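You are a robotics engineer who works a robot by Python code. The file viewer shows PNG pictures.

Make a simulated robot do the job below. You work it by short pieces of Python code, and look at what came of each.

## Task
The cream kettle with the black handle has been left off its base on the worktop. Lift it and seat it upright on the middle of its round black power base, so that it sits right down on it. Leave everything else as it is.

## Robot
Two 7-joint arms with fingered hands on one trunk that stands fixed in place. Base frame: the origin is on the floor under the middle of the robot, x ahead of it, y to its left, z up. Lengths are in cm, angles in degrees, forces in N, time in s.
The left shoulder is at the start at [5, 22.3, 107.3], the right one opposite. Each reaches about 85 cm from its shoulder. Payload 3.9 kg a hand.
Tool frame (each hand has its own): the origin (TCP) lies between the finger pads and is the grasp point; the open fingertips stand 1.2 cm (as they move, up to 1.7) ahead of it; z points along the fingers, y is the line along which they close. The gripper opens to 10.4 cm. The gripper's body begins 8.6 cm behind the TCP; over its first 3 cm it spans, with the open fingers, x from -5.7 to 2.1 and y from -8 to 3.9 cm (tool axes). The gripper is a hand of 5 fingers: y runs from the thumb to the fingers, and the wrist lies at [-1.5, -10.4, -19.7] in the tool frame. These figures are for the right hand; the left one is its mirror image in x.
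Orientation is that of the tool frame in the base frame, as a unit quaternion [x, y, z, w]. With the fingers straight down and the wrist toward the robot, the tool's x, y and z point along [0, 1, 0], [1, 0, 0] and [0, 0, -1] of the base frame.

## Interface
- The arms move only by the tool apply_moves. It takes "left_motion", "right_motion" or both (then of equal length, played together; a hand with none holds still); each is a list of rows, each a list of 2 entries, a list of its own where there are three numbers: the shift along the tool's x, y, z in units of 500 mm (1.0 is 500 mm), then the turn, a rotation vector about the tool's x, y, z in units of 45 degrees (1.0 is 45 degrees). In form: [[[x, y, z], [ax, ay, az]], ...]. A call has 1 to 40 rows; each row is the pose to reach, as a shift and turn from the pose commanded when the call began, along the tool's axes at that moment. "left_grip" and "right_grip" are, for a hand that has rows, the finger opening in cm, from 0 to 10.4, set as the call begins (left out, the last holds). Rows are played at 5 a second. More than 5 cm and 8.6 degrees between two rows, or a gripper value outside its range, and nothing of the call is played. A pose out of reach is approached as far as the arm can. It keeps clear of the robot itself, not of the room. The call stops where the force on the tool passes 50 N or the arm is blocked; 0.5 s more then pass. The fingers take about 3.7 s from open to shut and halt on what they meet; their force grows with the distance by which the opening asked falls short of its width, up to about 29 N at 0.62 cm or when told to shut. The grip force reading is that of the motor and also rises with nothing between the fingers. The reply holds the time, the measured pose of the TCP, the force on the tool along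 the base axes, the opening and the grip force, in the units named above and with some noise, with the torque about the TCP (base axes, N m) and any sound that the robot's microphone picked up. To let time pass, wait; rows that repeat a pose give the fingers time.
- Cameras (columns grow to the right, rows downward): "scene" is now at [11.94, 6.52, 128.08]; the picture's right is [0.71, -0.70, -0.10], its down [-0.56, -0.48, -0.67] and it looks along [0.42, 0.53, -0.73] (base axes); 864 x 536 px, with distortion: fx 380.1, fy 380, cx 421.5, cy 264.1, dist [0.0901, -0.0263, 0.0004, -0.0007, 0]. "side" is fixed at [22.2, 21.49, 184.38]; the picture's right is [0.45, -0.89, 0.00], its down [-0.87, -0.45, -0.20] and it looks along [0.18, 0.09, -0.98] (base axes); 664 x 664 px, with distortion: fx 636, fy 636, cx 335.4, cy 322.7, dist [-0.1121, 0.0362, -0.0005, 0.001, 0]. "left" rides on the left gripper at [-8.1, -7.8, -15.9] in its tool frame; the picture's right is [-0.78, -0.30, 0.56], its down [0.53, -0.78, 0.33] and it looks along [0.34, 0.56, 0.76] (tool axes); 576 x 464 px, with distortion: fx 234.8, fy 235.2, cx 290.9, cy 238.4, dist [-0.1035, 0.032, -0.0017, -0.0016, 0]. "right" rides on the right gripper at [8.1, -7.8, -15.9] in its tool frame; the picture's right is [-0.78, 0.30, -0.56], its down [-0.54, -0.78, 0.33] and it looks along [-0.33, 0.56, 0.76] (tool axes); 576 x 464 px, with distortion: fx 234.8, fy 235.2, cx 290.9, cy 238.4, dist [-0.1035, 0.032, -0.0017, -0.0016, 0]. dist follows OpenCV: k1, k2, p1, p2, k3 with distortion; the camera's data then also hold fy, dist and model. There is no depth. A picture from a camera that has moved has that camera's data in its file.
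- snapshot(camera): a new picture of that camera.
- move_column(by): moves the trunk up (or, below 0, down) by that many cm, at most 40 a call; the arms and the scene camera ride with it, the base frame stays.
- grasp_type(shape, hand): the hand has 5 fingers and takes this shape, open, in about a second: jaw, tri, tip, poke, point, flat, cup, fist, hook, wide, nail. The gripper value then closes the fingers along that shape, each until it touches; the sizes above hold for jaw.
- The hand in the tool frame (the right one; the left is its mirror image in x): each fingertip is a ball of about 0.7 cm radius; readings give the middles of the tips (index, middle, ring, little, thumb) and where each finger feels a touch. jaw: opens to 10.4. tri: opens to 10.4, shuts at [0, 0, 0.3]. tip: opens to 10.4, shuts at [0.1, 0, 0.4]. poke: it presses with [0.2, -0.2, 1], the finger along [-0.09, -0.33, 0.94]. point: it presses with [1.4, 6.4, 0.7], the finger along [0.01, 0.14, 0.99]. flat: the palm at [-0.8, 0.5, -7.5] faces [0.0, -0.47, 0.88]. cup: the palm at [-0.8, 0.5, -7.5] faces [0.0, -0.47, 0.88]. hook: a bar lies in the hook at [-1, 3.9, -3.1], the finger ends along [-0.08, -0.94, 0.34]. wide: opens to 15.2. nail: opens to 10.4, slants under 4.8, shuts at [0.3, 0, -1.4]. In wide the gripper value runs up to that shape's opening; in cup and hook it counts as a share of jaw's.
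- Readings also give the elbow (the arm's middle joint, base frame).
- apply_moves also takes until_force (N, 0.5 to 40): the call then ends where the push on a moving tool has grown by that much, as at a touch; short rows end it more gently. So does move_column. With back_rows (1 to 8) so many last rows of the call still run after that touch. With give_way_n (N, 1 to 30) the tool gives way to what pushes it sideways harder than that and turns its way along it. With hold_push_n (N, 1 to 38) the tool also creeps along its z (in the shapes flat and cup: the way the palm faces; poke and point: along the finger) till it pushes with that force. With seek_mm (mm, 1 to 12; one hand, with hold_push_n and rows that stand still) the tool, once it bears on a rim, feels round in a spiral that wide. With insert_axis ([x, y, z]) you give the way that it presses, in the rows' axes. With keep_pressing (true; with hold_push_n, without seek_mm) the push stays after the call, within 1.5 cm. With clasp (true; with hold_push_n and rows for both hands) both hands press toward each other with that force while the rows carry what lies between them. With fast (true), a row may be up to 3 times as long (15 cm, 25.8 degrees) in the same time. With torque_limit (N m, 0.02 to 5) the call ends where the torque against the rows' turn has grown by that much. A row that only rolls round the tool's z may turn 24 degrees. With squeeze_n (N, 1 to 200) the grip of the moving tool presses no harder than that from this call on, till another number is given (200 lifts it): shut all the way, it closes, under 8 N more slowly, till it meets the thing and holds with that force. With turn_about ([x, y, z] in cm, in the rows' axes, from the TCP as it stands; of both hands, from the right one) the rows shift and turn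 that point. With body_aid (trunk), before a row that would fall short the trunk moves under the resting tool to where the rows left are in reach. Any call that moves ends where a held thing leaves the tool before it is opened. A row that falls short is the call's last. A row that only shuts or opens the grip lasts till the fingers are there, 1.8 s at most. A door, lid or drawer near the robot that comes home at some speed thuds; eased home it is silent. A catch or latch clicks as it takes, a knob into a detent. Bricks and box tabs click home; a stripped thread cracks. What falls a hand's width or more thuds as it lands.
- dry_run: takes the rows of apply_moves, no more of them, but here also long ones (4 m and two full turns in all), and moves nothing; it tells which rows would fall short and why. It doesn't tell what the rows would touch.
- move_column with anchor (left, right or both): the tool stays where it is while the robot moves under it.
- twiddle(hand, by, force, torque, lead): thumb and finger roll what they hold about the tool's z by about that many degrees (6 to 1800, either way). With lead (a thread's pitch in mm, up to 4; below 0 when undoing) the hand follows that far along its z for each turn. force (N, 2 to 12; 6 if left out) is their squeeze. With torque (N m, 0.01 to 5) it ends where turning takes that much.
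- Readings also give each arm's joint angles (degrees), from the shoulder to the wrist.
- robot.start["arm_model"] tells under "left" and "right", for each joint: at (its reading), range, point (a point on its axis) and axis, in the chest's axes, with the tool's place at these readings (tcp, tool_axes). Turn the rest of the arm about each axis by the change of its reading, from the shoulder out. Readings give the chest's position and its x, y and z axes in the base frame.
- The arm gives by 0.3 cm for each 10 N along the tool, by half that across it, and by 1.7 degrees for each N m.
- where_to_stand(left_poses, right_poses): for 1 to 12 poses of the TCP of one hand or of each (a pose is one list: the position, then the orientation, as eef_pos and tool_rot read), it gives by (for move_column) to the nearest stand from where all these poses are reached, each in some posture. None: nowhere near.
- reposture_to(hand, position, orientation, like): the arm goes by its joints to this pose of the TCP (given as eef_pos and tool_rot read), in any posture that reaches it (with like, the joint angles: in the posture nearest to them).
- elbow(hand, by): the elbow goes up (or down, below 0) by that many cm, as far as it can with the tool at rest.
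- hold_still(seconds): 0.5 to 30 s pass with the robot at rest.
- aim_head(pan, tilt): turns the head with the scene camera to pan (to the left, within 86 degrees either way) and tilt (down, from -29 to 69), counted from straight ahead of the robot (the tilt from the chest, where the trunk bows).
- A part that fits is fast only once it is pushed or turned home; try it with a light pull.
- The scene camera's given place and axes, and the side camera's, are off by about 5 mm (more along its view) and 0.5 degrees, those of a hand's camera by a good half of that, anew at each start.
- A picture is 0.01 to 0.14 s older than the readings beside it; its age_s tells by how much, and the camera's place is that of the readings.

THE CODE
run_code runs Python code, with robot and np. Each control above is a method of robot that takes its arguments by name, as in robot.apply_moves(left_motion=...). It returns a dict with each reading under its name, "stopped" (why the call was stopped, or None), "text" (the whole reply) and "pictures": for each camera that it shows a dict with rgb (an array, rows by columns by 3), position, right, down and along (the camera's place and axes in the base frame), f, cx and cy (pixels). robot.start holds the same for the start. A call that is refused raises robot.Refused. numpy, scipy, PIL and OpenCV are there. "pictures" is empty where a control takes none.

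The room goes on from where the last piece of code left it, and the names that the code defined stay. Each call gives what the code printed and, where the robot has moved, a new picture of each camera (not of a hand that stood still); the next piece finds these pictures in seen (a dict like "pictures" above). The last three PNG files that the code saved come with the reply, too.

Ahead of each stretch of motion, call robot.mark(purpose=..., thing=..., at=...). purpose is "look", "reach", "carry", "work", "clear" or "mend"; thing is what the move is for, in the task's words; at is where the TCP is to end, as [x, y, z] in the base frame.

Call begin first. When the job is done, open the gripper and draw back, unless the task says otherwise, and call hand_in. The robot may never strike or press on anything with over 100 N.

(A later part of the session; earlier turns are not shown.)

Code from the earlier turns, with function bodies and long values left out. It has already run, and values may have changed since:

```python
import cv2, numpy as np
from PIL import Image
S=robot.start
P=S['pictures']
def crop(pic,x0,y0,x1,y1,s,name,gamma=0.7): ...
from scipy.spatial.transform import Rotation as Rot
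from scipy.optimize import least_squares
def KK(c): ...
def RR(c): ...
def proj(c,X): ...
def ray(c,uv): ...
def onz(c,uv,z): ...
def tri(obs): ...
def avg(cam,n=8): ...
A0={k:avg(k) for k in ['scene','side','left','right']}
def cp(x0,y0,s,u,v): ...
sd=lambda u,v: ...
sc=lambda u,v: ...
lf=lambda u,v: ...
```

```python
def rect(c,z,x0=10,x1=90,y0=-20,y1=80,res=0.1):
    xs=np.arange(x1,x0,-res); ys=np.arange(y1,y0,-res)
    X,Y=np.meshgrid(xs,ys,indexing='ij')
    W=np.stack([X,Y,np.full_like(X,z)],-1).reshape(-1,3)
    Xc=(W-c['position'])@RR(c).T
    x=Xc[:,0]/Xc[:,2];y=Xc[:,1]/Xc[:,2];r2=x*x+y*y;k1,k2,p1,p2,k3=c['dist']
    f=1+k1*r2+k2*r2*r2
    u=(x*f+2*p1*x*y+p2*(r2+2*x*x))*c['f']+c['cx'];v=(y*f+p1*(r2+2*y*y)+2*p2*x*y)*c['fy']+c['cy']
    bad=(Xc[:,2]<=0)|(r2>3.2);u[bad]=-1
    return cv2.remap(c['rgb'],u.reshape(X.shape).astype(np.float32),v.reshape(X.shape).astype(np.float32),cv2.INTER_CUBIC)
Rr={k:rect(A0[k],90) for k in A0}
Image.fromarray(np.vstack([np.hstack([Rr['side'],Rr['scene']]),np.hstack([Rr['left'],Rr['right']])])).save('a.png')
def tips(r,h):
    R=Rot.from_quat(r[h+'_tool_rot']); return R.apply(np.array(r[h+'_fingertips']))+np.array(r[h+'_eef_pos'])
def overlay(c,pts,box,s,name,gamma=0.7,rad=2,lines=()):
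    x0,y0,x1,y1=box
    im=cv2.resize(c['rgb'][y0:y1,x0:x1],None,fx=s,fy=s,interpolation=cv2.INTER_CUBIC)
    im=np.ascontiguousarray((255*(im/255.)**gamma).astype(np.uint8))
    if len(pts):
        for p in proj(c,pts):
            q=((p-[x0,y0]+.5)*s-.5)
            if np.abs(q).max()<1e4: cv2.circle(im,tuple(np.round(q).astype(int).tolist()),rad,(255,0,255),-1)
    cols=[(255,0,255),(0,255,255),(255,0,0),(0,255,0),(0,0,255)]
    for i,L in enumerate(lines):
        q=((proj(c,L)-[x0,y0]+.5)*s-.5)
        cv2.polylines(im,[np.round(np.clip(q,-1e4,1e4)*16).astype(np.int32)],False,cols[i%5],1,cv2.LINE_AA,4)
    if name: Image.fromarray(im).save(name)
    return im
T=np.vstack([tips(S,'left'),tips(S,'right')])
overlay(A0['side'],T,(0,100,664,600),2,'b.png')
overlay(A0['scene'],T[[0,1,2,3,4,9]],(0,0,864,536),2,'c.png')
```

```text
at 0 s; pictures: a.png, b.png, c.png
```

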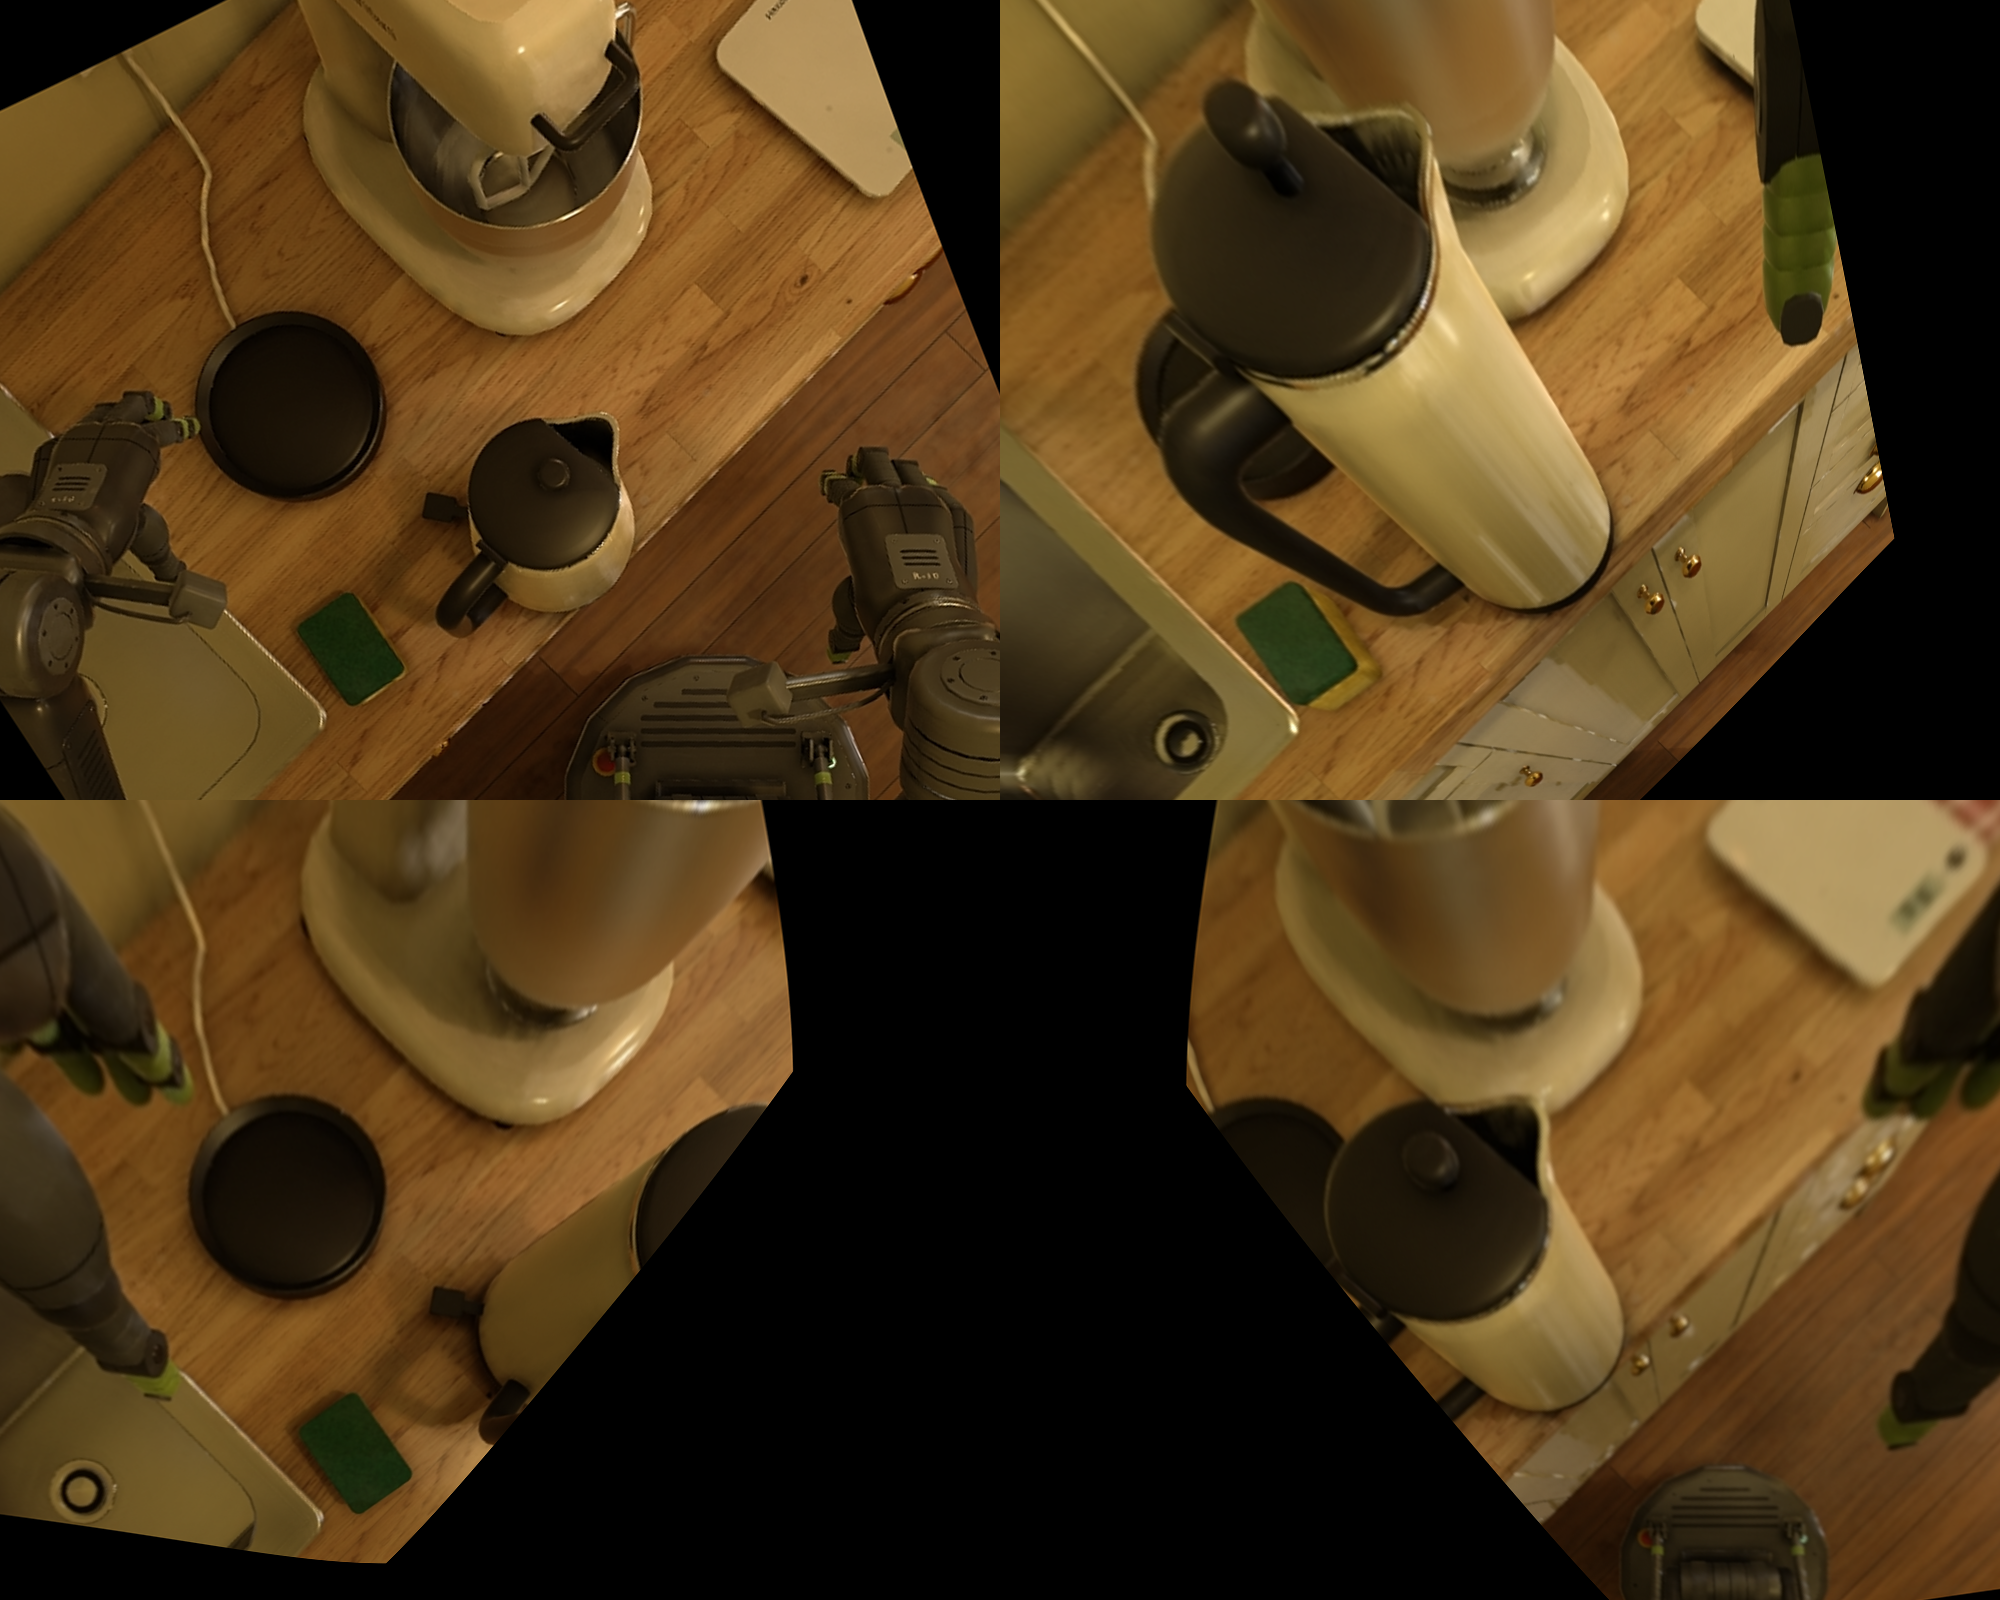

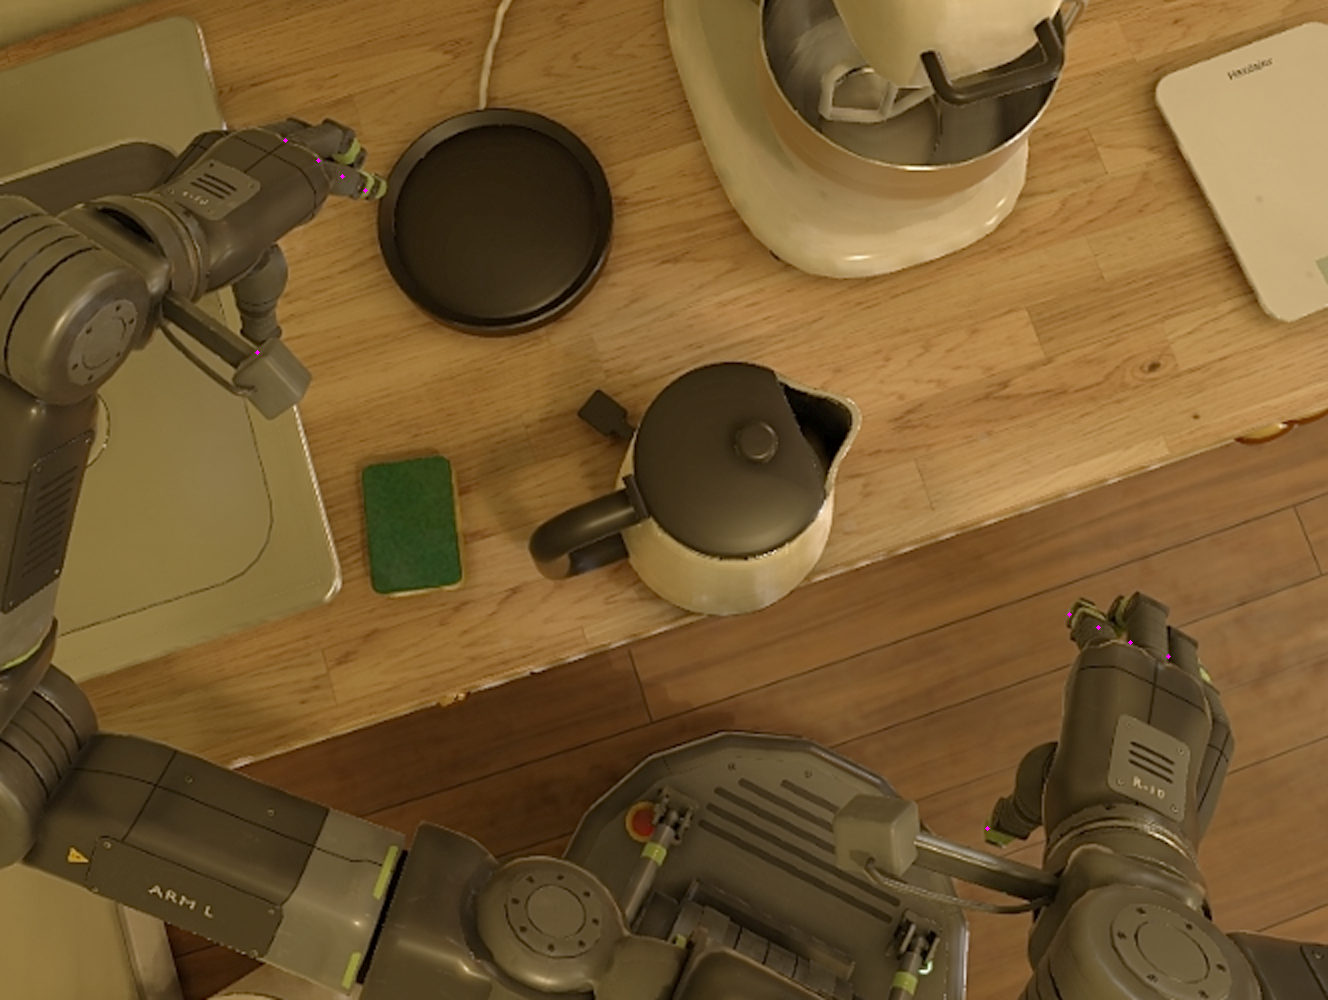

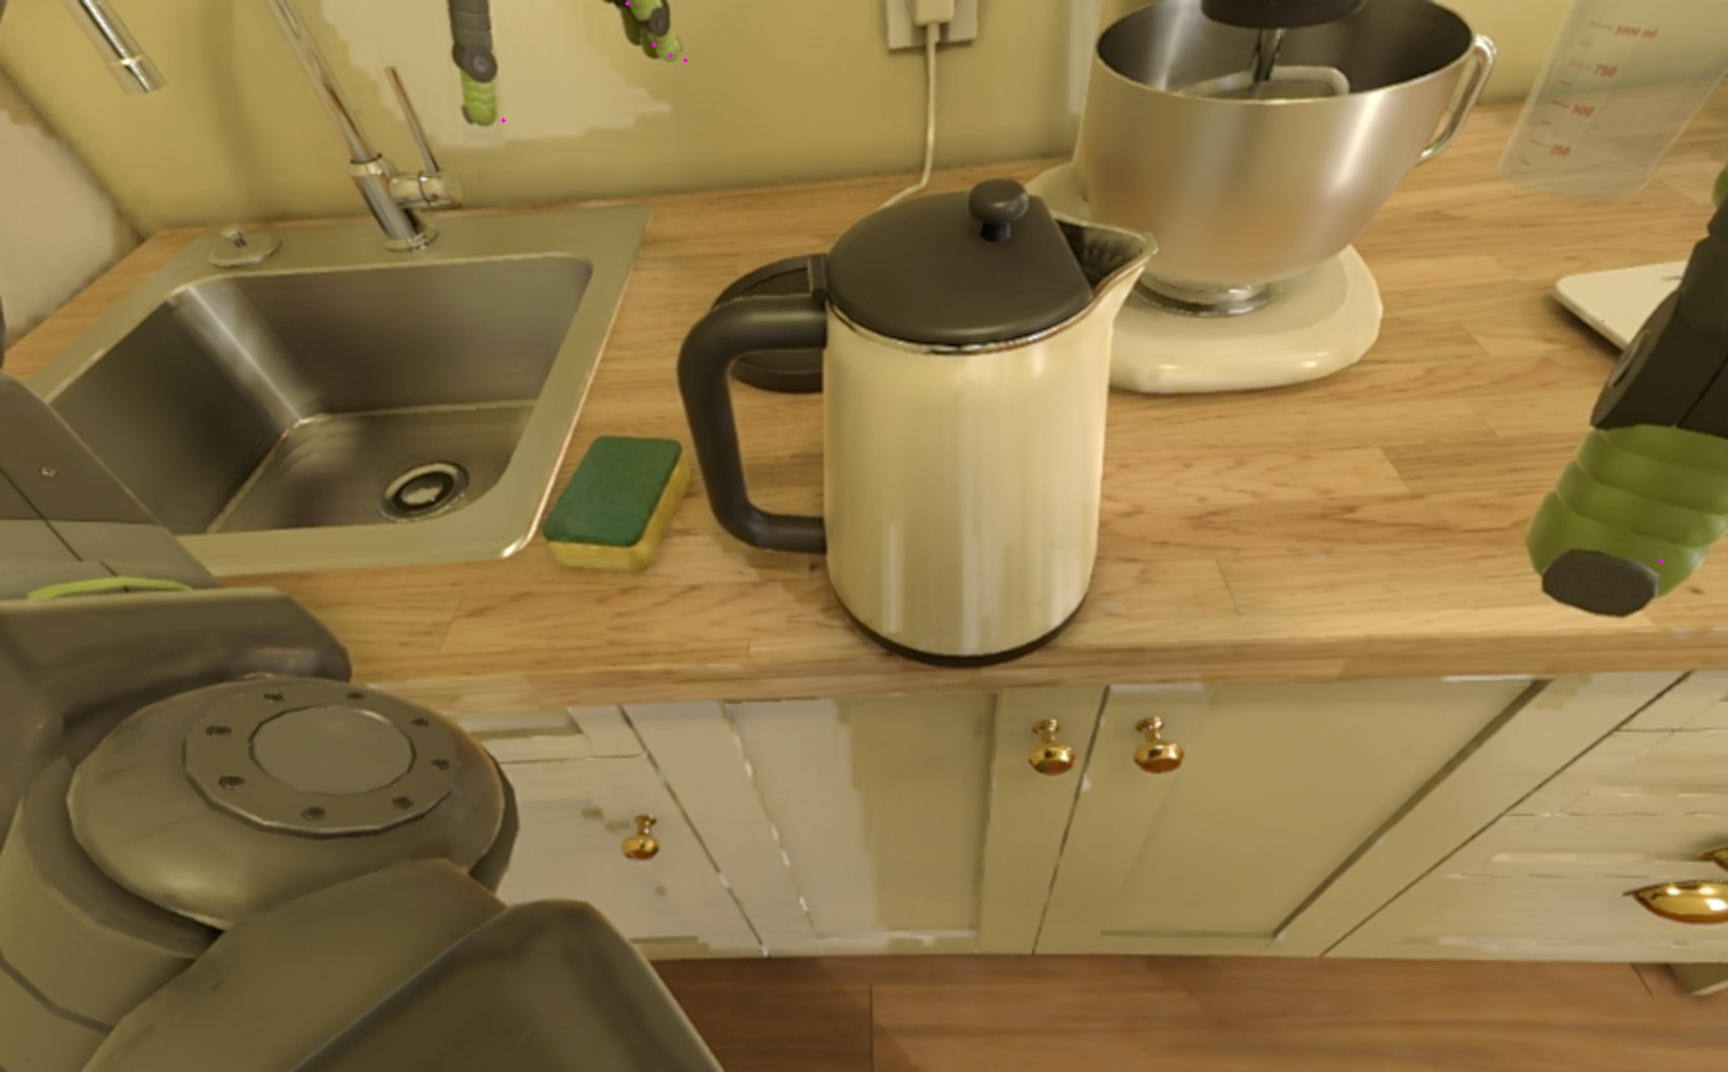

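```python
def woodmask(im):
    hsv=cv2.cvtColor(cv2.GaussianBlur(im,(0,0),2),cv2.COLOR_RGB2HSV)
    return (hsv[...,0]>=11)&(hsv[...,0]<=19)&(hsv[...,1]>130)&(hsv[...,2]>70)
def hp(im,s1=2,s2=10):
    g=np.log(im.astype(np.float32).mean(2)+5); return cv2.GaussianBlur(g,(0,0),s1)-cv2.GaussianBlur(g,(0,0),s2)
poly=np.zeros((800,1000),np.uint8)
cv2.fillPoly(poly,[np.array([[0,330],[330,10],[880,0],[930,240],[370,790],[250,790],[340,715],[0,370]])],1)
cv2.fillPoly(poly,[np.array([[290,0],[670,0],[665,240],[560,345],[480,340],[295,170]])],0)
def match(Rr,C,z,a,b,h=30,sr=30,thr=0.6):
    ma=woodmask(Rr[a])&(poly>0);mb=woodmask(Rr[b]);ga=hp(Rr[a]);gb=hp(Rr[b]);out=[]
    for i in range(h+sr,800-h-sr,25):
        for j in range(h+sr,1000-h-sr,25):
            m=h+8
            if ma[i-m:i+m,j-m:j+m].mean()<0.99 or mb[i-m:i+m,j-m:j+m].mean()<0.99: continue
            r=cv2.matchTemplate(gb[i-h-sr:i+h+sr,j-h-sr:j+h+sr],ga[i-h:i+h,j-h:j+h],cv2.TM_CCOEFF_NORMED)
            _,mx,_,l=cv2.minMaxLoc(r)
            if mx<thr or min(l)==0 or max(l)==2*sr: continue
            x,y=l
            H=-np.array([[r[y+1,x]+r[y-1,x]-2*mx,(r[y+1,x+1]+r[y-1,x-1]-r[y+1,x-1]-r[y-1,x+1])/4],[0,r[y,x+1]+r[y,x-1]-2*mx]]);H[1,0]=H[0,1]
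            if np.linalg.eigvalsh(H)[0]<=0: continue
            d=np.linalg.solve(H,[(r[y+1,x]-r[y-1,x])/2,(r[y,x+1]-r[y,x-1])/2]); d=np.clip(d,-1,1)
            di=y-sr+d[0];dj=x-sr+d[1]
            pa=proj(C[a],[90-i*.1,80-j*.1,z])[0];pb=proj(C[b],[90-(i+di)*.1,80-(j+dj)*.1,z])[0]
            out.append((a,b,pa,pb,mx,i,j,di,dj))
    return out
M=[]
for a,b in [('side','scene'),('side','left'),('side','right'),('scene','left'),('scene','right')]:
    m=match(Rr,A0,90,a,b);M+=m
    print(a,b,len(m),[(x[5],x[6],round(x[7]),round(x[8])) for x in m[::max(1,len(m)//12)]])
Tl=tips(S,'left');Tr=tips(S,'right')
ims=[overlay(A0['side'],Tl,(150,160,210,220),8,None),overlay(A0['side'],Tr,(515,385,575,445),8,None),overlay(A0['side'],Tr,(475,480,535,540),8,None)]
ims2=[overlay(A0['scene'],Tl,(210,15,270,75),8,None),overlay(A0['left'],Tl,(240,195,300,255),8,None),overlay(A0['left'],Tl,(285,320,345,380),8,None)]
ims3=[overlay(A0['scene'],Tl,(295,0,355,60),8,None),overlay(A0['right'],Tr,(282,195,342,255),8,None),overlay(A0['right'],Tr,(237,320,297,380),8,None)]
Image.fromarray(np.vstack([np.hstack(ims),np.hstack(ims2),np.hstack(ims3)])).save('a.png')
```

```text
side scene 24 [(135, 710, -10, -17), (185, 710, -9, -17), (235, 710, -8, -17), (285, 710, -6, -17), (310, 710, -5, -16), (335, 685, -4, -17), (360, 635, -4, -19), (360, 685, -4, -17), (360, 735, -4, -16), (385, 660, -3, -18), (385, 710, -4, -16), (410, 685, -3, -17)]
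side left 27 [(135, 710, -10, 5), (160, 735, -9, 4), (185, 735, -7, 3), (210, 235, -11, -6), (210, 710, -9, 4), (235, 235, -11, -5), (235, 285, -9, -5), (235, 735, -7, 4), (260, 710, -7, 5), (385, 435, -5, -1), (385, 485, -5, 0), (435, 435, -4, -1), (535, 360, -1, -2), (560, 285, -1, -4)]
side right 57 [(135, 710, -5, -8), (185, 735, -5, -8), (210, 710, -4, -8), (210, 810, -5, -7), (235, 710, -4, -8), (235, 810, -4, -7), (260, 310, -6, -12), (260, 785, -4, -7), (285, 760, -4, -7), (310, 710, -3, -8), (335, 660, -3, -8), (335, 760, -3, -7), (360, 710, -3, -8), (385, 685, -2, -8), (435, 660, -2, -9)]
scene left 6 [(135, 710, -1, 22), (160, 710, -1, 22), (185, 710, -2, 22), (210, 710, -1, 21), (235, 710, -1, 21), (260, 710, -2, 21)]
scene right 27 [(135, 710, 6, 8), (185, 710, 4, 9), (235, 710, 3, 8), (285, 710, 2, 9), (310, 710, 2, 9), (335, 685, 2, 9), (360, 635, 1, 10), (360, 685, 1, 9), (360, 735, 1, 8), (385, 635, 1, 10), (385, 685, 1, 9), (410, 635, 0, 10), (410, 685, 0, 9), (435, 660, 0, 9)]
at 0 s; pictures: a.png
```

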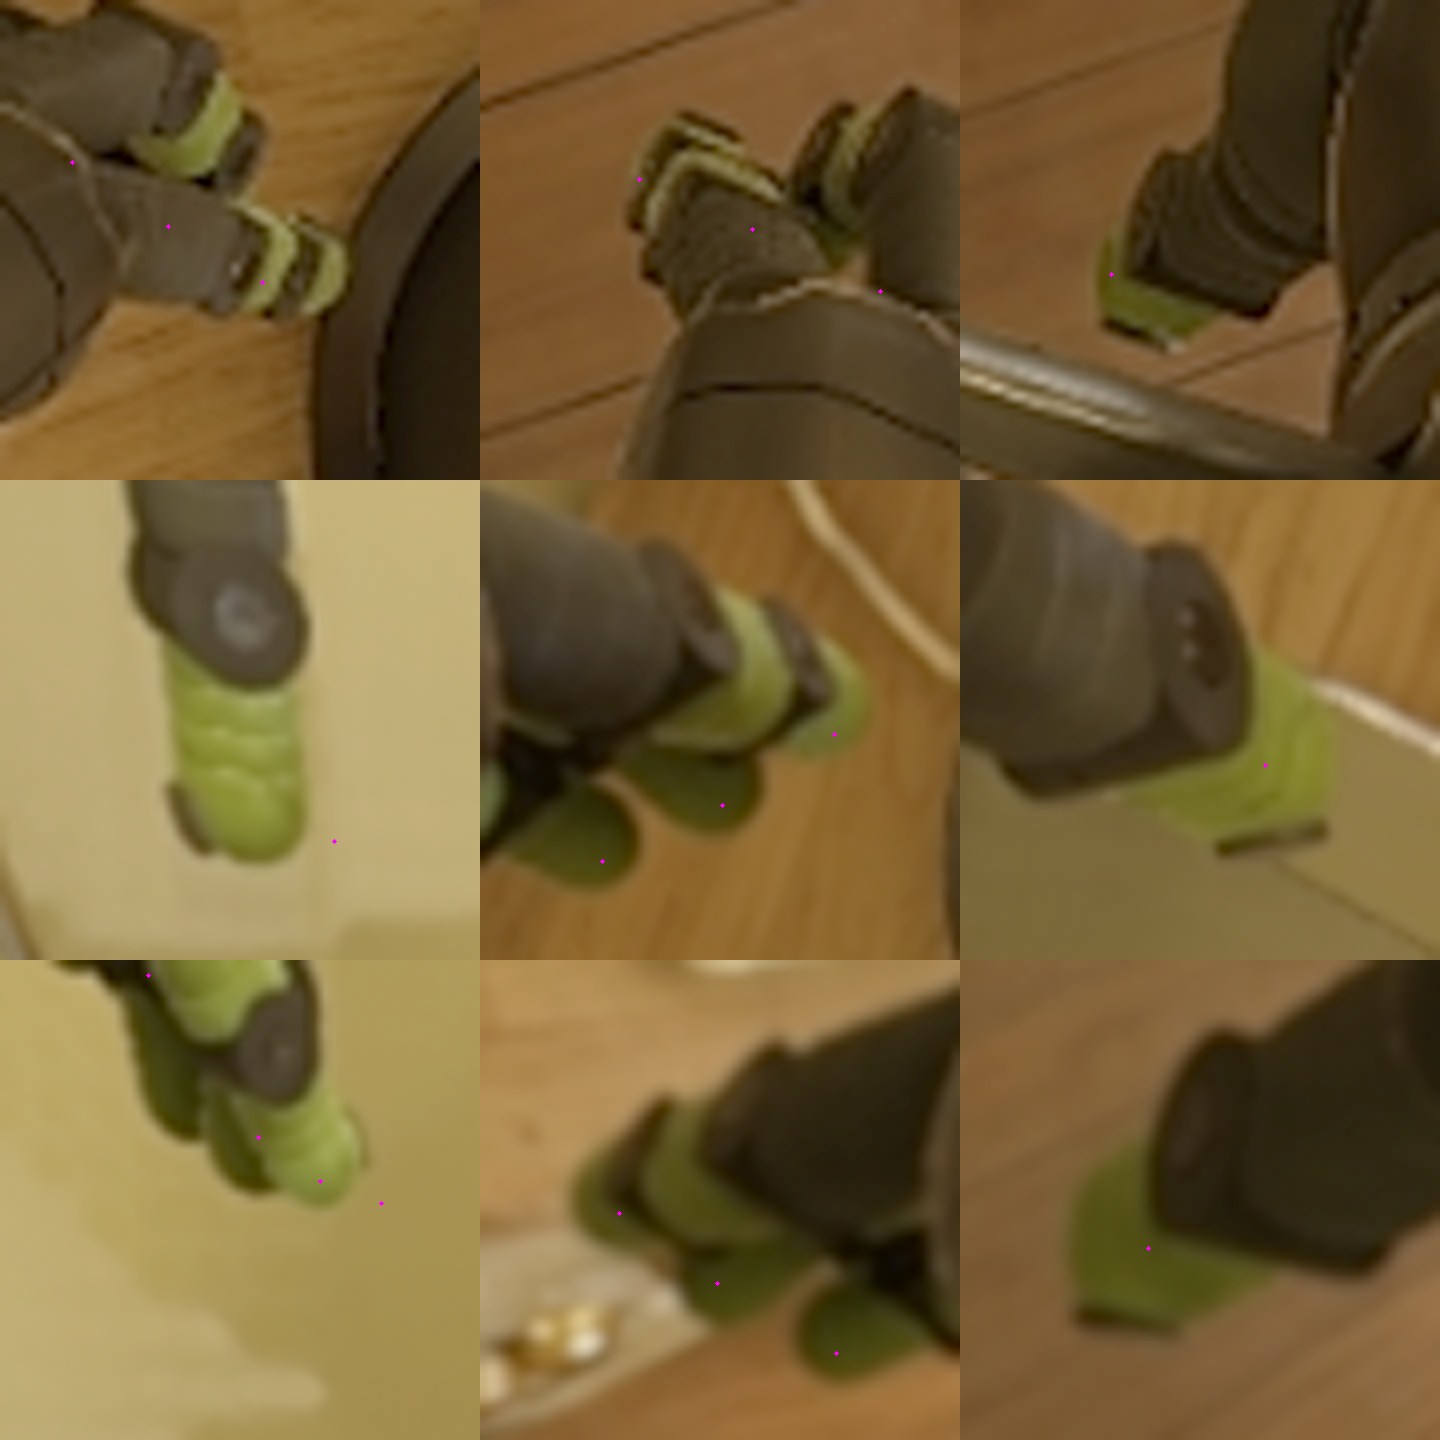

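```python
names=['scene','side','left','right']
def corr(c,p):
    c=dict(c); R=RR(c)  # correction in the camera's own axes
    c['position']=c['position']+p[:3]@R
    R2=Rot.from_rotvec(np.radians(p[3:6])).as_matrix().T@R
    c['right'],c['down'],c['along']=R2; return c
known=[('side',Tl[0],cp(150,160,8,298,272),2),('side',Tr[0],cp(515,385,8,682-480,180),2),('side',Tr[4],cp(475,480,8,1158-960,275),2),
 ('scene',Tl[4],cp(210,15,8,247,805-480),2),('scene',Tl[0],cp(295,0,8,318,1165-960),2),('scene',Tr[4],(803,268),6),
 ('left',Tl[0],cp(240,195,8,820-480,708-480),2),('left',Tl[1],cp(240,195,8,712-480,785-480),2),('left',Tl[2],cp(240,195,8,588-480,838-480),2),('left',Tl[4],cp(285,320,8,1255-960,760-480),3),
 ('right',Tr[0],cp(282,195,8,625-480,1195-960),2),('right',Tr[1],cp(282,195,8,730-480,1273-960),2),('right',Tr[2],cp(282,195,8,848-480,1332-960),2),('right',Tr[4],cp(237,320,8,1150-960,1245-960),3)]
rt=lambda u,v:cp(0,0,4,u,v)
free=[[('side',sd(835,763)),('scene',sc(717,120)),('right',rt(470,492))],
 [('side',sd(1037,700)),('scene',sc(1028,203)),('right',rt(738,566))],
 [('side',sd(515,660)),('left',lf(665,908))],
 [('side',sd(476,708)),('left',lf(697,966))],
 [('scene',(525.3,378.5)),('right',rt(598,1050))],
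 [('scene',(579,377.5)),('right',rt(728,1024))]]
def res(p):
    C={n:corr(A0[n],p[6*i:6*i+6]) for i,n in enumerate(names)}; z=p[24]; r=[]
    for i,n in enumerate(names):
        s=1 if i<2 else .55
        r+=list(p[6*i:6*i+6]/(np.array([.45,.45,.7,.45,.45,.45])*s))
    for key in set((m[0],m[1]) for m in M):
        mm=[m for m in M if (m[0],m[1])==key]
        a=onz(C[key[0]],[m[2] for m in mm],z);b=onz(C[key[1]],[m[3] for m in mm],z)
        r+=list(((a-b)[:,:2]/.1).ravel())
    for n,X,uv,s in known: r+=list((proj(C[n],X)[0]-uv)/s)
    for k,f in enumerate(free):
        for n,uv in f: r+=list((proj(C[n],p[25+3*k:28+3*k])[0]-uv)/1.)
    return np.array(r)
p0=np.r_[np.zeros(24),90,np.concatenate([tri([(A0[n],uv) for n,uv in f])[0] for f in free])]
sol=least_squares(res,p0,loss='soft_l1');pc=sol.x
cov=np.linalg.inv(sol.jac.T@sol.jac)
print(pc[:24].reshape(4,6).round(2),pc[24],np.sqrt(np.diag(cov))[:25].round(2));print(pc[25:].reshape(-1,3).round(2));print(np.std(sol.fun),sol.fun[-56:].round(1))
CC={n:pc[6*i:6*i+6] for i,n in enumerate(names)}
C0={n:corr(A0[n],CC[n]) for n in names};ZT=pc[24]
```

```text
[[ 0.89  0.24  0.22 -0.09  0.04  0.09]
 [-0.23  0.22  0.47  0.14 -0.23  0.05]
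 [-0.01  0.19  0.27 -0.2   0.42  0.07]
 [-0.05  0.14  0.03 -0.06 -0.03 -0.07]] 90.98862415466948 [0.13 0.13 0.13 0.16 0.14 0.12 0.28 0.31 0.2  0.22 0.18 0.12 0.1  0.11
 0.17 0.15 0.16 0.11 0.09 0.09 0.14 0.14 0.12 0.1  0.25]
[[ 37.29  24.33 113.27]
 [ 42.32  19.92 110.59]
 [ 39.78  37.24  93.34]
 [ 37.45  37.64  93.35]
 [ 37.22  17.22  74.36]
 [ 42.44  11.96  74.4 ]]
1.7249120871768382 [-0.5  0.2  0.6 -0.1  0.3  0.4  0.2  0.1 -0.5  0.3 -0.1  0.2  0.1  0.2
 -0.3 -0.2 -0.2  0.1  0.1 -0.4 -0.1  0.3 -0.5 -0.2 -0.4  0.6  0.1 -0.5
 -0.3  0.1 -0.3 -0.   0.6 -0.1 -0.  -0.   0.8  0.  -2.3 -0.   0.  -0.
  0.   0.  -0.1  0.5 -0.3 -0.3 -0.6 -0.   1.5 -0.  -0.4 -0.   1.   0. ]
at 0 s; pictures: none, as the robot has not moved
```

```python
th=np.linspace(0,2*np.pi,361)
def circ(x,y,z,r): return np.c_[x+r*np.cos(th),y+r*np.sin(th),np.full_like(th,z)]
def sdist(c,pts3,uvs):
    h=cv2.convexHull(proj(c,pts3).astype(np.float32))[:,0].astype(float)
    p=proj(c,pts3); idx=cv2.convexHull(p.astype(np.float32),returnPoints=False)[:,0]; h=p[idx]
    e=np.roll(h,-1,0)-h; L=np.linalg.norm(e,axis=1); ok=L>1e-6
    n=np.c_[e[ok,1],-e[ok,0]]/L[ok,None]; h=h[ok]
    if ((h-h.mean(0))*n).sum()<0:n=-n
    return ((np.array(uvs)[:,None,:]-h[None])*n[None]).sum(2).max(1)
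from scipy.ndimage import map_coordinates
def edge_radial(c,ctr,r0,r1,angs):
    g=c['rgb'].astype(float)[...,0];out=[]
    for a in np.radians(angs):
        rs=np.arange(r0,r1,.1);v=map_coordinates(g,[ctr[1]+rs*np.sin(a),ctr[0]+rs*np.cos(a)],order=3)
        k=np.argmax(np.gradient(v));out.append([ctr[0]+rs[k]*np.cos(a),ctr[1]+rs[k]*np.sin(a)])
    return np.array(out)
e_side=edge_radial(A0['side'],(247.5,210.5),53,63,[a for a in range(0,360,6) if not(185<a<215 or 255<a<272)])
e_left=edge_radial(A0['left'],(346.5,235.5),40,56,[a for a in range(0,360,6) if not(192<a<208)])
e_scene=[sc(*p) for p in [(200,481),(250,498),(300,504),(345,503),(160,312),(200,275),(250,248),(300,234)]]
e_right=[rt(*p) for p in [(60,92),(150,145),(230,203),(290,265),(322,320)]]
in_side=[cp(180,140,8,*p) for p in [(560,180),(400,213),(250,318),(160,465),(138,580),(165,700),(700,200),(830,300),(930,450),(955,560)]]
in_left=[cp(280,170,8,*p) for p in [(560,197),(450,215),(330,295),(230,440),(200,570),(225,700),(680,210),(790,285)]]
def rb(p):
    x,y,R,h,ri,hi=p; m=np.vstack([circ(x,y,ZT+.1,R),circ(x,y,ZT+h,R)])
    return np.concatenate([sdist(C0[n],m,e) for n,e in [('side',e_side),('left',e_left),('scene',e_scene),('right',e_right)]]+[sdist(C0[n],circ(x,y,ZT+hi,ri),e) for n,e in [('side',in_side),('left',in_left),('scene',[sc(320,260),sc(260,277),sc(210,305)])]])
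s=least_squares(rb,[49,50,9,2.5,7.7,1.8],loss='soft_l1',diff_step=1e-4);PB=s.x;print(PB.round(2),s.fun.std(),s.fun[-34:].round(1))
# kettle
k_bot=[sc(*p) for p in [(420,955),(470,1003),(540,1037),(640,1054),(740,1042),(820,1000),(870,952)]]
k_sil={'scene':[sc(*p) for p in [(367,520),(367,650),(369,730),(375,860),(940,440),(935,540),(926,680),(914,820)]],
 'side':[sd(*p) for p in [(590,1012),(650,1073),(720,1103),(790,1108),(860,1087),(930,1035),(975,965),(986,900),(556,835)]],
 'left':[lf(*p) for p in [(935,420),(890,520),(850,630),(810,740),(793,810)]],
 'right':[rt(*p) for p in [(115,690),(145,800),(190,920),(668,720),(664,800),(658,880)]]}
k_top={'side':[sd(*p) for p in [(588,800),(610,712),(680,632),(780,602),(850,616),(640,935),(700,980),(780,999),(860,990),(940,935)]],
 'scene':[sc(*p) for p in [(400,365),(470,405),(560,428),(640,431),(740,420),(830,385)]],
 'left':[lf(*p) for p in [(968,370),(990,450),(1060,520),(1150,558),(1010,260),(1100,160)]],
 'right':[rt(*p) for p in [(200,700),(300,757),(420,777),(530,765),(600,733),(150,378),(250,352),(80,430)]]}
k_band=[sc(*p) for p in [(420,940),(480,990),(560,1020),(640,1030),(740,1020),(820,982)]]
def rk(p):
    x,y,r0,r1,h1,r2,h2,hb=p
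    body=np.vstack([circ(x,y,ZT+h1,r1),circ(x,y,ZT+h2,r2)])
    r=[sdist(C0['scene'],circ(x,y,ZT,r0),k_bot),sdist(C0['scene'],circ(x,y,ZT+hb,r0+.15),k_band)]
    r+=[sdist(C0[n],body,e) for n,e in k_sil.items()]+[sdist(C0[n],circ(x,y,ZT+h2,r2),e) for n,e in k_top.items()]
    return np.concatenate(r)
s=least_squares(rk,[36,25,7.3,7.8,2,6,19,1],loss='soft_l1',diff_step=1e-4);PK=s.x;print(PK.round(2),s.fun.round(1))
x,y,r0,r1,h1,r2,h2,hb=PK
Ls=[circ(x,y,ZT,r0),circ(x,y,ZT+h1,r1),circ(x,y,ZT+h2,r2),circ(PB[0],PB[1],ZT+PB[3],PB[2]),circ(PB[0],PB[1],ZT+PB[5],PB[4])]
overlay(C0['side'],[],(170,130,460,430),4,'a.png',lines=Ls);overlay(C0['scene'],[],(320,70,600,350),4,'b.png',lines=Ls);
```

```text
[48.35 50.7   8.97  2.22  7.78  1.63] 1.4639566310765002 [-0.7 -1.4 -1.8 -2.1  0.3  0.8  1.3  1.  -0.2 -0.9 -1.4 -1.7 -0.6  0.2
 -0.2 -0.7 -0.6 -0.1 -0.7  0.7 -1.4 -0.2  1.2  0.3  0.8 -0.1 -0.7 -0.5
 -0.2  1.2  1.4 -0.   0.3  0.4]
[36.31 25.23  7.66  7.9   2.88  6.06 19.46  1.43] [ 0.3  0.2 -0.3 -0.4 -0.  -0.4  0.4  0.3  0.4 -0.2 -0.4  0.2 -0.1  0.
  0.4  0.1  1.7  1.   1.1  0.7 -0.4 -1.4 -0.6 -0.2  0.  -0.4 -0.4  0.3
 -0.  -0.8 -0.5  0.2 -1.2 -2.5  0.2 -1.4  0.7  1.   1.   0.8  0.4 -2.
 -2.1 -0.9 -0.5 -1.3 -1.5 -1.2 -1.3 -0.3 -0.4  0.8  0.7  0.9  0.5  0.5
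 -1.  -1.  -0.6  1.4  2.2 -0.3  1.2 -2.5 -0.  -0.3 -0.1 -0.   3.9  4.9
  2.4]
at 0 s; pictures: a.png, b.png
```

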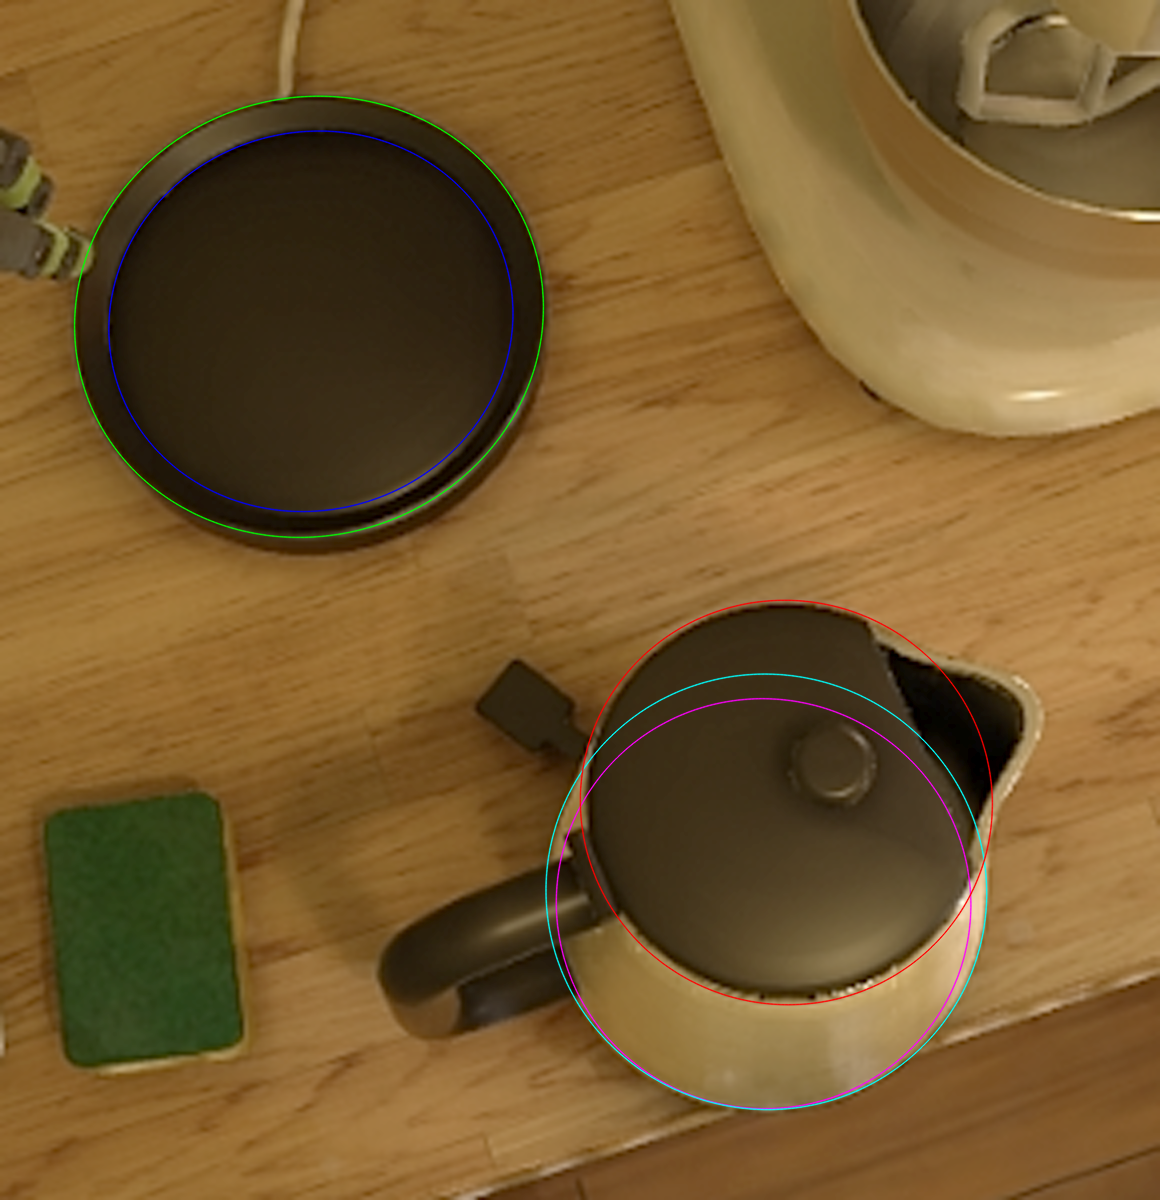

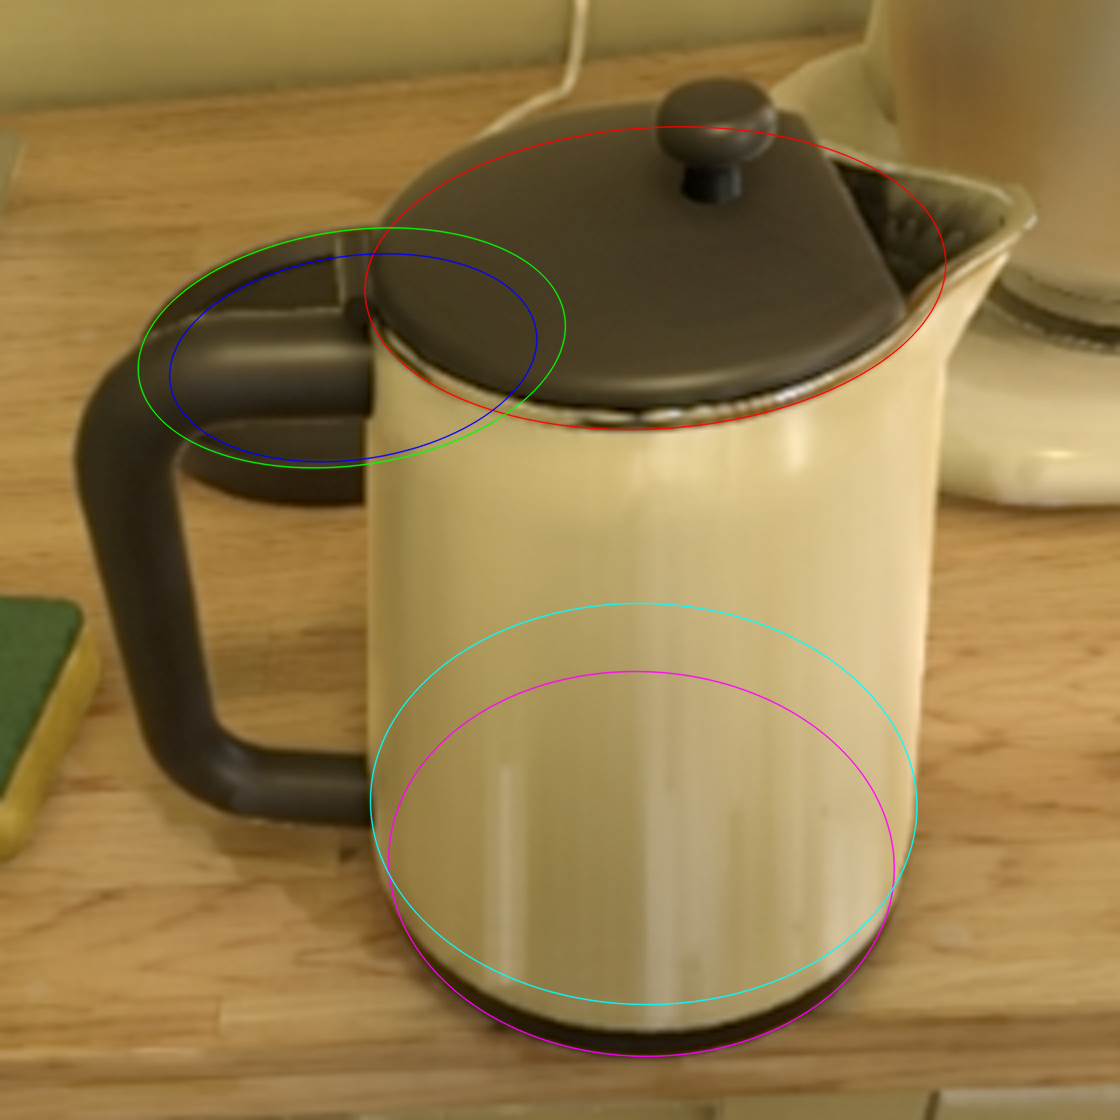

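```python
KC=np.array([36.2,25.3,ZT])
for nm,uv,z in [('top bar L edge',sd(560,862),109),('top bar R edge',sd(590,930),109),('L',sd(450,905),109),('R',sd(480,975),109),('end',sd(381,985),106.5),('low R',sd(570,1000),95.5),('low R',sd(470,1033),95.5),('hinge',sd(572,833),111),('hinge',sd(610,918),111)]:
    X=onz(C0['side'],[uv],z)[0];d=X-KC;print(nm,X.round(2),np.hypot(*d[:2]).round(2),np.degrees(np.arctan2(d[1],d[0])).round(1))
ha=np.radians(138.3);hd=np.array([np.cos(ha),np.sin(ha),0]);hn=np.array([-hd[1],hd[0],0])
def planeview(c,O,e1,e2,a0,a1,b0,b1,res):
    a=np.arange(a1,a0,-res);b=np.arange(b1,b0,-res);B,A=np.meshgrid(b,a,indexing='ij')
    W=O+A[...,None]*e1+B[...,None]*e2;p=proj(c,W.reshape(-1,3)).astype(np.float32)
    im=cv2.remap(c['rgb'],p[:,0].reshape(A.shape),p[:,1].reshape(A.shape),cv2.INTER_CUBIC)
    im=np.ascontiguousarray((255*(im/255.)**.7).astype(np.uint8))
    for t in range(int(a0),int(a1)+1):
        x=int((a1-t)/res);cv2.line(im,(x,0),(x,im.shape[0]),(0,200,255) if t%5==0 else (120,120,120),1);cv2.putText(im,str(t),(x+2,12),0,.4,(255,255,255))
    for t in range(int(b0),int(b1)+1):
        y=int((b1-t)/res);cv2.line(im,(0,y),(im.shape[1],y),(0,200,255) if t%5==0 else (120,120,120),1);cv2.putText(im,str(t),(2,y-2),0,.4,(255,255,255))
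    return im
Image.fromarray(planeview(C0['scene'],KC,hd,np.array([0,0,1.]),-10,18,-2,25,.025)).save('a.png')
print('sponge',[tri([(C0['side'],a),(C0['left'],b)])[0] for a,b in [(sd(212,797),lf(635,1253)),(sd(72,1062),(497,404))]], onz(C0['side'],[sd(45,815),sd(243,1045)],94.2))
print('faucet base',onz(C0['scene'],[(205,120)],91.3), 'spout tip',tri([(C0['scene'],(72,43)),(C0['left'],(150,415))]))
print('wall',onz(C0['scene'],[(330,98),(520,80),(80,115),(5,175)],91))
print('edge',onz(C0['side'],[(120,480),(300,426),(600,325)],91))
```

```text
top bar L edge [ 31.81  30.45 109.  ] 6.77 130.4
top bar R edge [ 30.4   28.71 109.  ] 6.73 149.5
L [ 29.17  32.77 109.  ] 10.26 133.3
R [ 27.72  31.   109.  ] 10.22 146.1
end [ 26.25  33.87 106.5 ] 13.13 139.2
low R [29.41 29.48 95.5 ] 7.97 148.4
low R [26.8  32.05 95.5 ] 11.58 144.3
hinge [ 32.47  30.3  111.  ] 6.24 126.8
hinge [ 30.75  28.17 111.  ] 6.16 152.3
sponge [array([30.1 , 44.58, 93.86]), array([19.49, 44.18, 94.73])] [[26.79254794 49.60060996 94.2       ]
 [22.80940668 39.1714623  94.2       ]]
faucet base [[32.50082417 97.64619122 91.3       ]] spout tip (array([ 24.03,  74.07, 113.87]), [array([ 50.9, -13.4]), array([-4.7, 74.4])])
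wall [[ 55.60096798  84.32274991  91.        ]
 [ 84.93660968  54.5228465   91.        ]
 [ 15.1508357  125.00865996  91.        ]
 [ -1.23368071 108.17396678  91.        ]]
edge [[ 4.03127274 47.95201372 91.        ]
 [22.98987376 28.33677196 91.        ]
 [56.77012434 -5.16287829 91.        ]]
at 0 s; pictures: a.png
```

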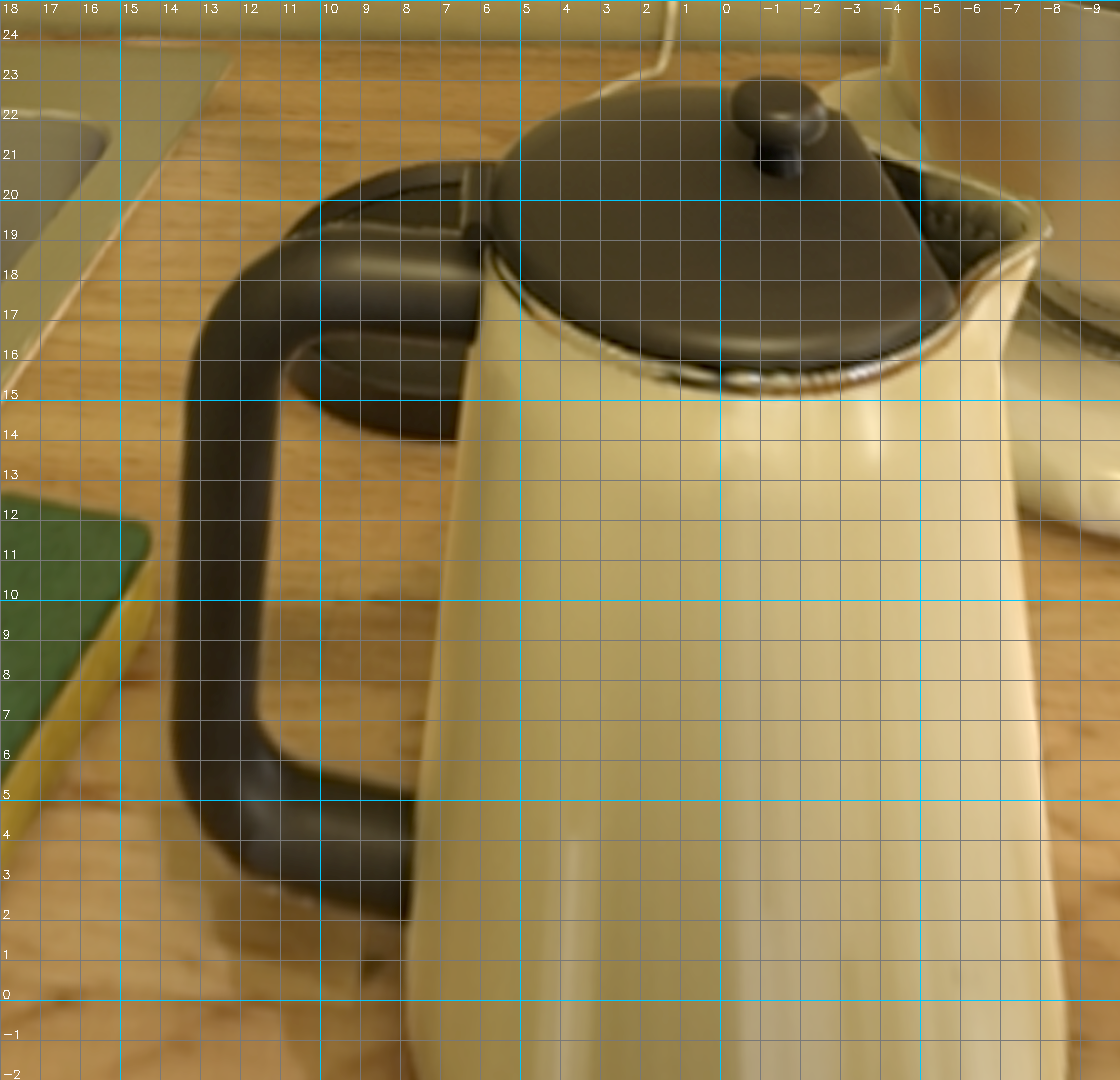

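```python
ha=np.radians(139.5);hd=np.array([np.cos(ha),np.sin(ha),0]);hn=np.array([-hd[1],hd[0],0])
BC=np.array([PB[0],PB[1],ZT+1.65])
def Rside(phi):
    p=np.radians(phi);z=np.array([np.cos(p),np.sin(p),0]);x=np.array([0,0,-1.]);return np.c_[x,np.cross(z,x),z]
def pose(p,R): return [float(v) for v in p]+[float(v) for v in Rot.from_matrix(R).as_quat()]
AM=S['arm_model']['left']
def fk(q,chest=None):
    cpos,cax=chest or (np.array(S['chest position']),np.array(S['chest axes']))
    R=np.eye(3);t=np.zeros(3);pts=[]
    for i in range(7):
        p=np.array(AM['point'][i]);a=np.array(AM['axis'][i]);pts.append(R@p+t)
        Ri=Rot.from_rotvec(a/np.linalg.norm(a)*np.radians(q[i]-AM['at'][i])).as_matrix()
        t=R@(p-Ri@p)+t;R=R@Ri
    return cpos+cax.T@(R@np.array(AM['tcp'])+t),cax.T@R@np.array(AM['tool_axes']).T,cpos+np.array(pts)@cax
print(fk(AM['at'])[0],fk(AM['at'])[2].round(1))
bar_t=np.array([1.5,1.5,-5.3])
for psi in [-30,-15,0,15,30,45,60]:
    R=Rside(-40.5-psi);bar=KC+12.45*hd+[0,0,12.5];p=bar-R@bar_t
    p2=p+BC-KC
    a=robot.where_to_stand(left_poses=[pose(p,R)]);b=robot.where_to_stand(left_poses=[pose(p,R),pose(p+[0,0,6],R),pose(p2,R),pose(p-R@[0,-1,7],R)])
    print(psi,p.round(1),a['text'],'|',b['text'])
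```

```text
[ 34.96168   51.989772 114.209372] [[  5.   15.4 107.4]
 [  5.   22.4 107.4]
 [  3.5  31.9 109.1]
 [  1.6  54.3 114.2]
 [  8.8  55.4 120.8]
 [ 24.5  53.5 133.9]
 [ 27.8  53.5 129.5]]
-30 [ 31.7  30.9 105. ] by: None | by: None
-15 [ 30.9  29.8 105. ] by: None | by: None
0 [ 29.8  28.8 105. ] by: None | by: None
15 [ 28.5  28.2 105. ] by: None | by: None
30 [ 27.1  27.9 105. ] by: 10.0 | by: 10.0
45 [ 25.7  28.  105. ] by: 0.0 | by: 0.0
60 [ 24.3  28.4 105. ] by: 0.0 | by: -10.0
at 0 s; pictures: scene, side
```

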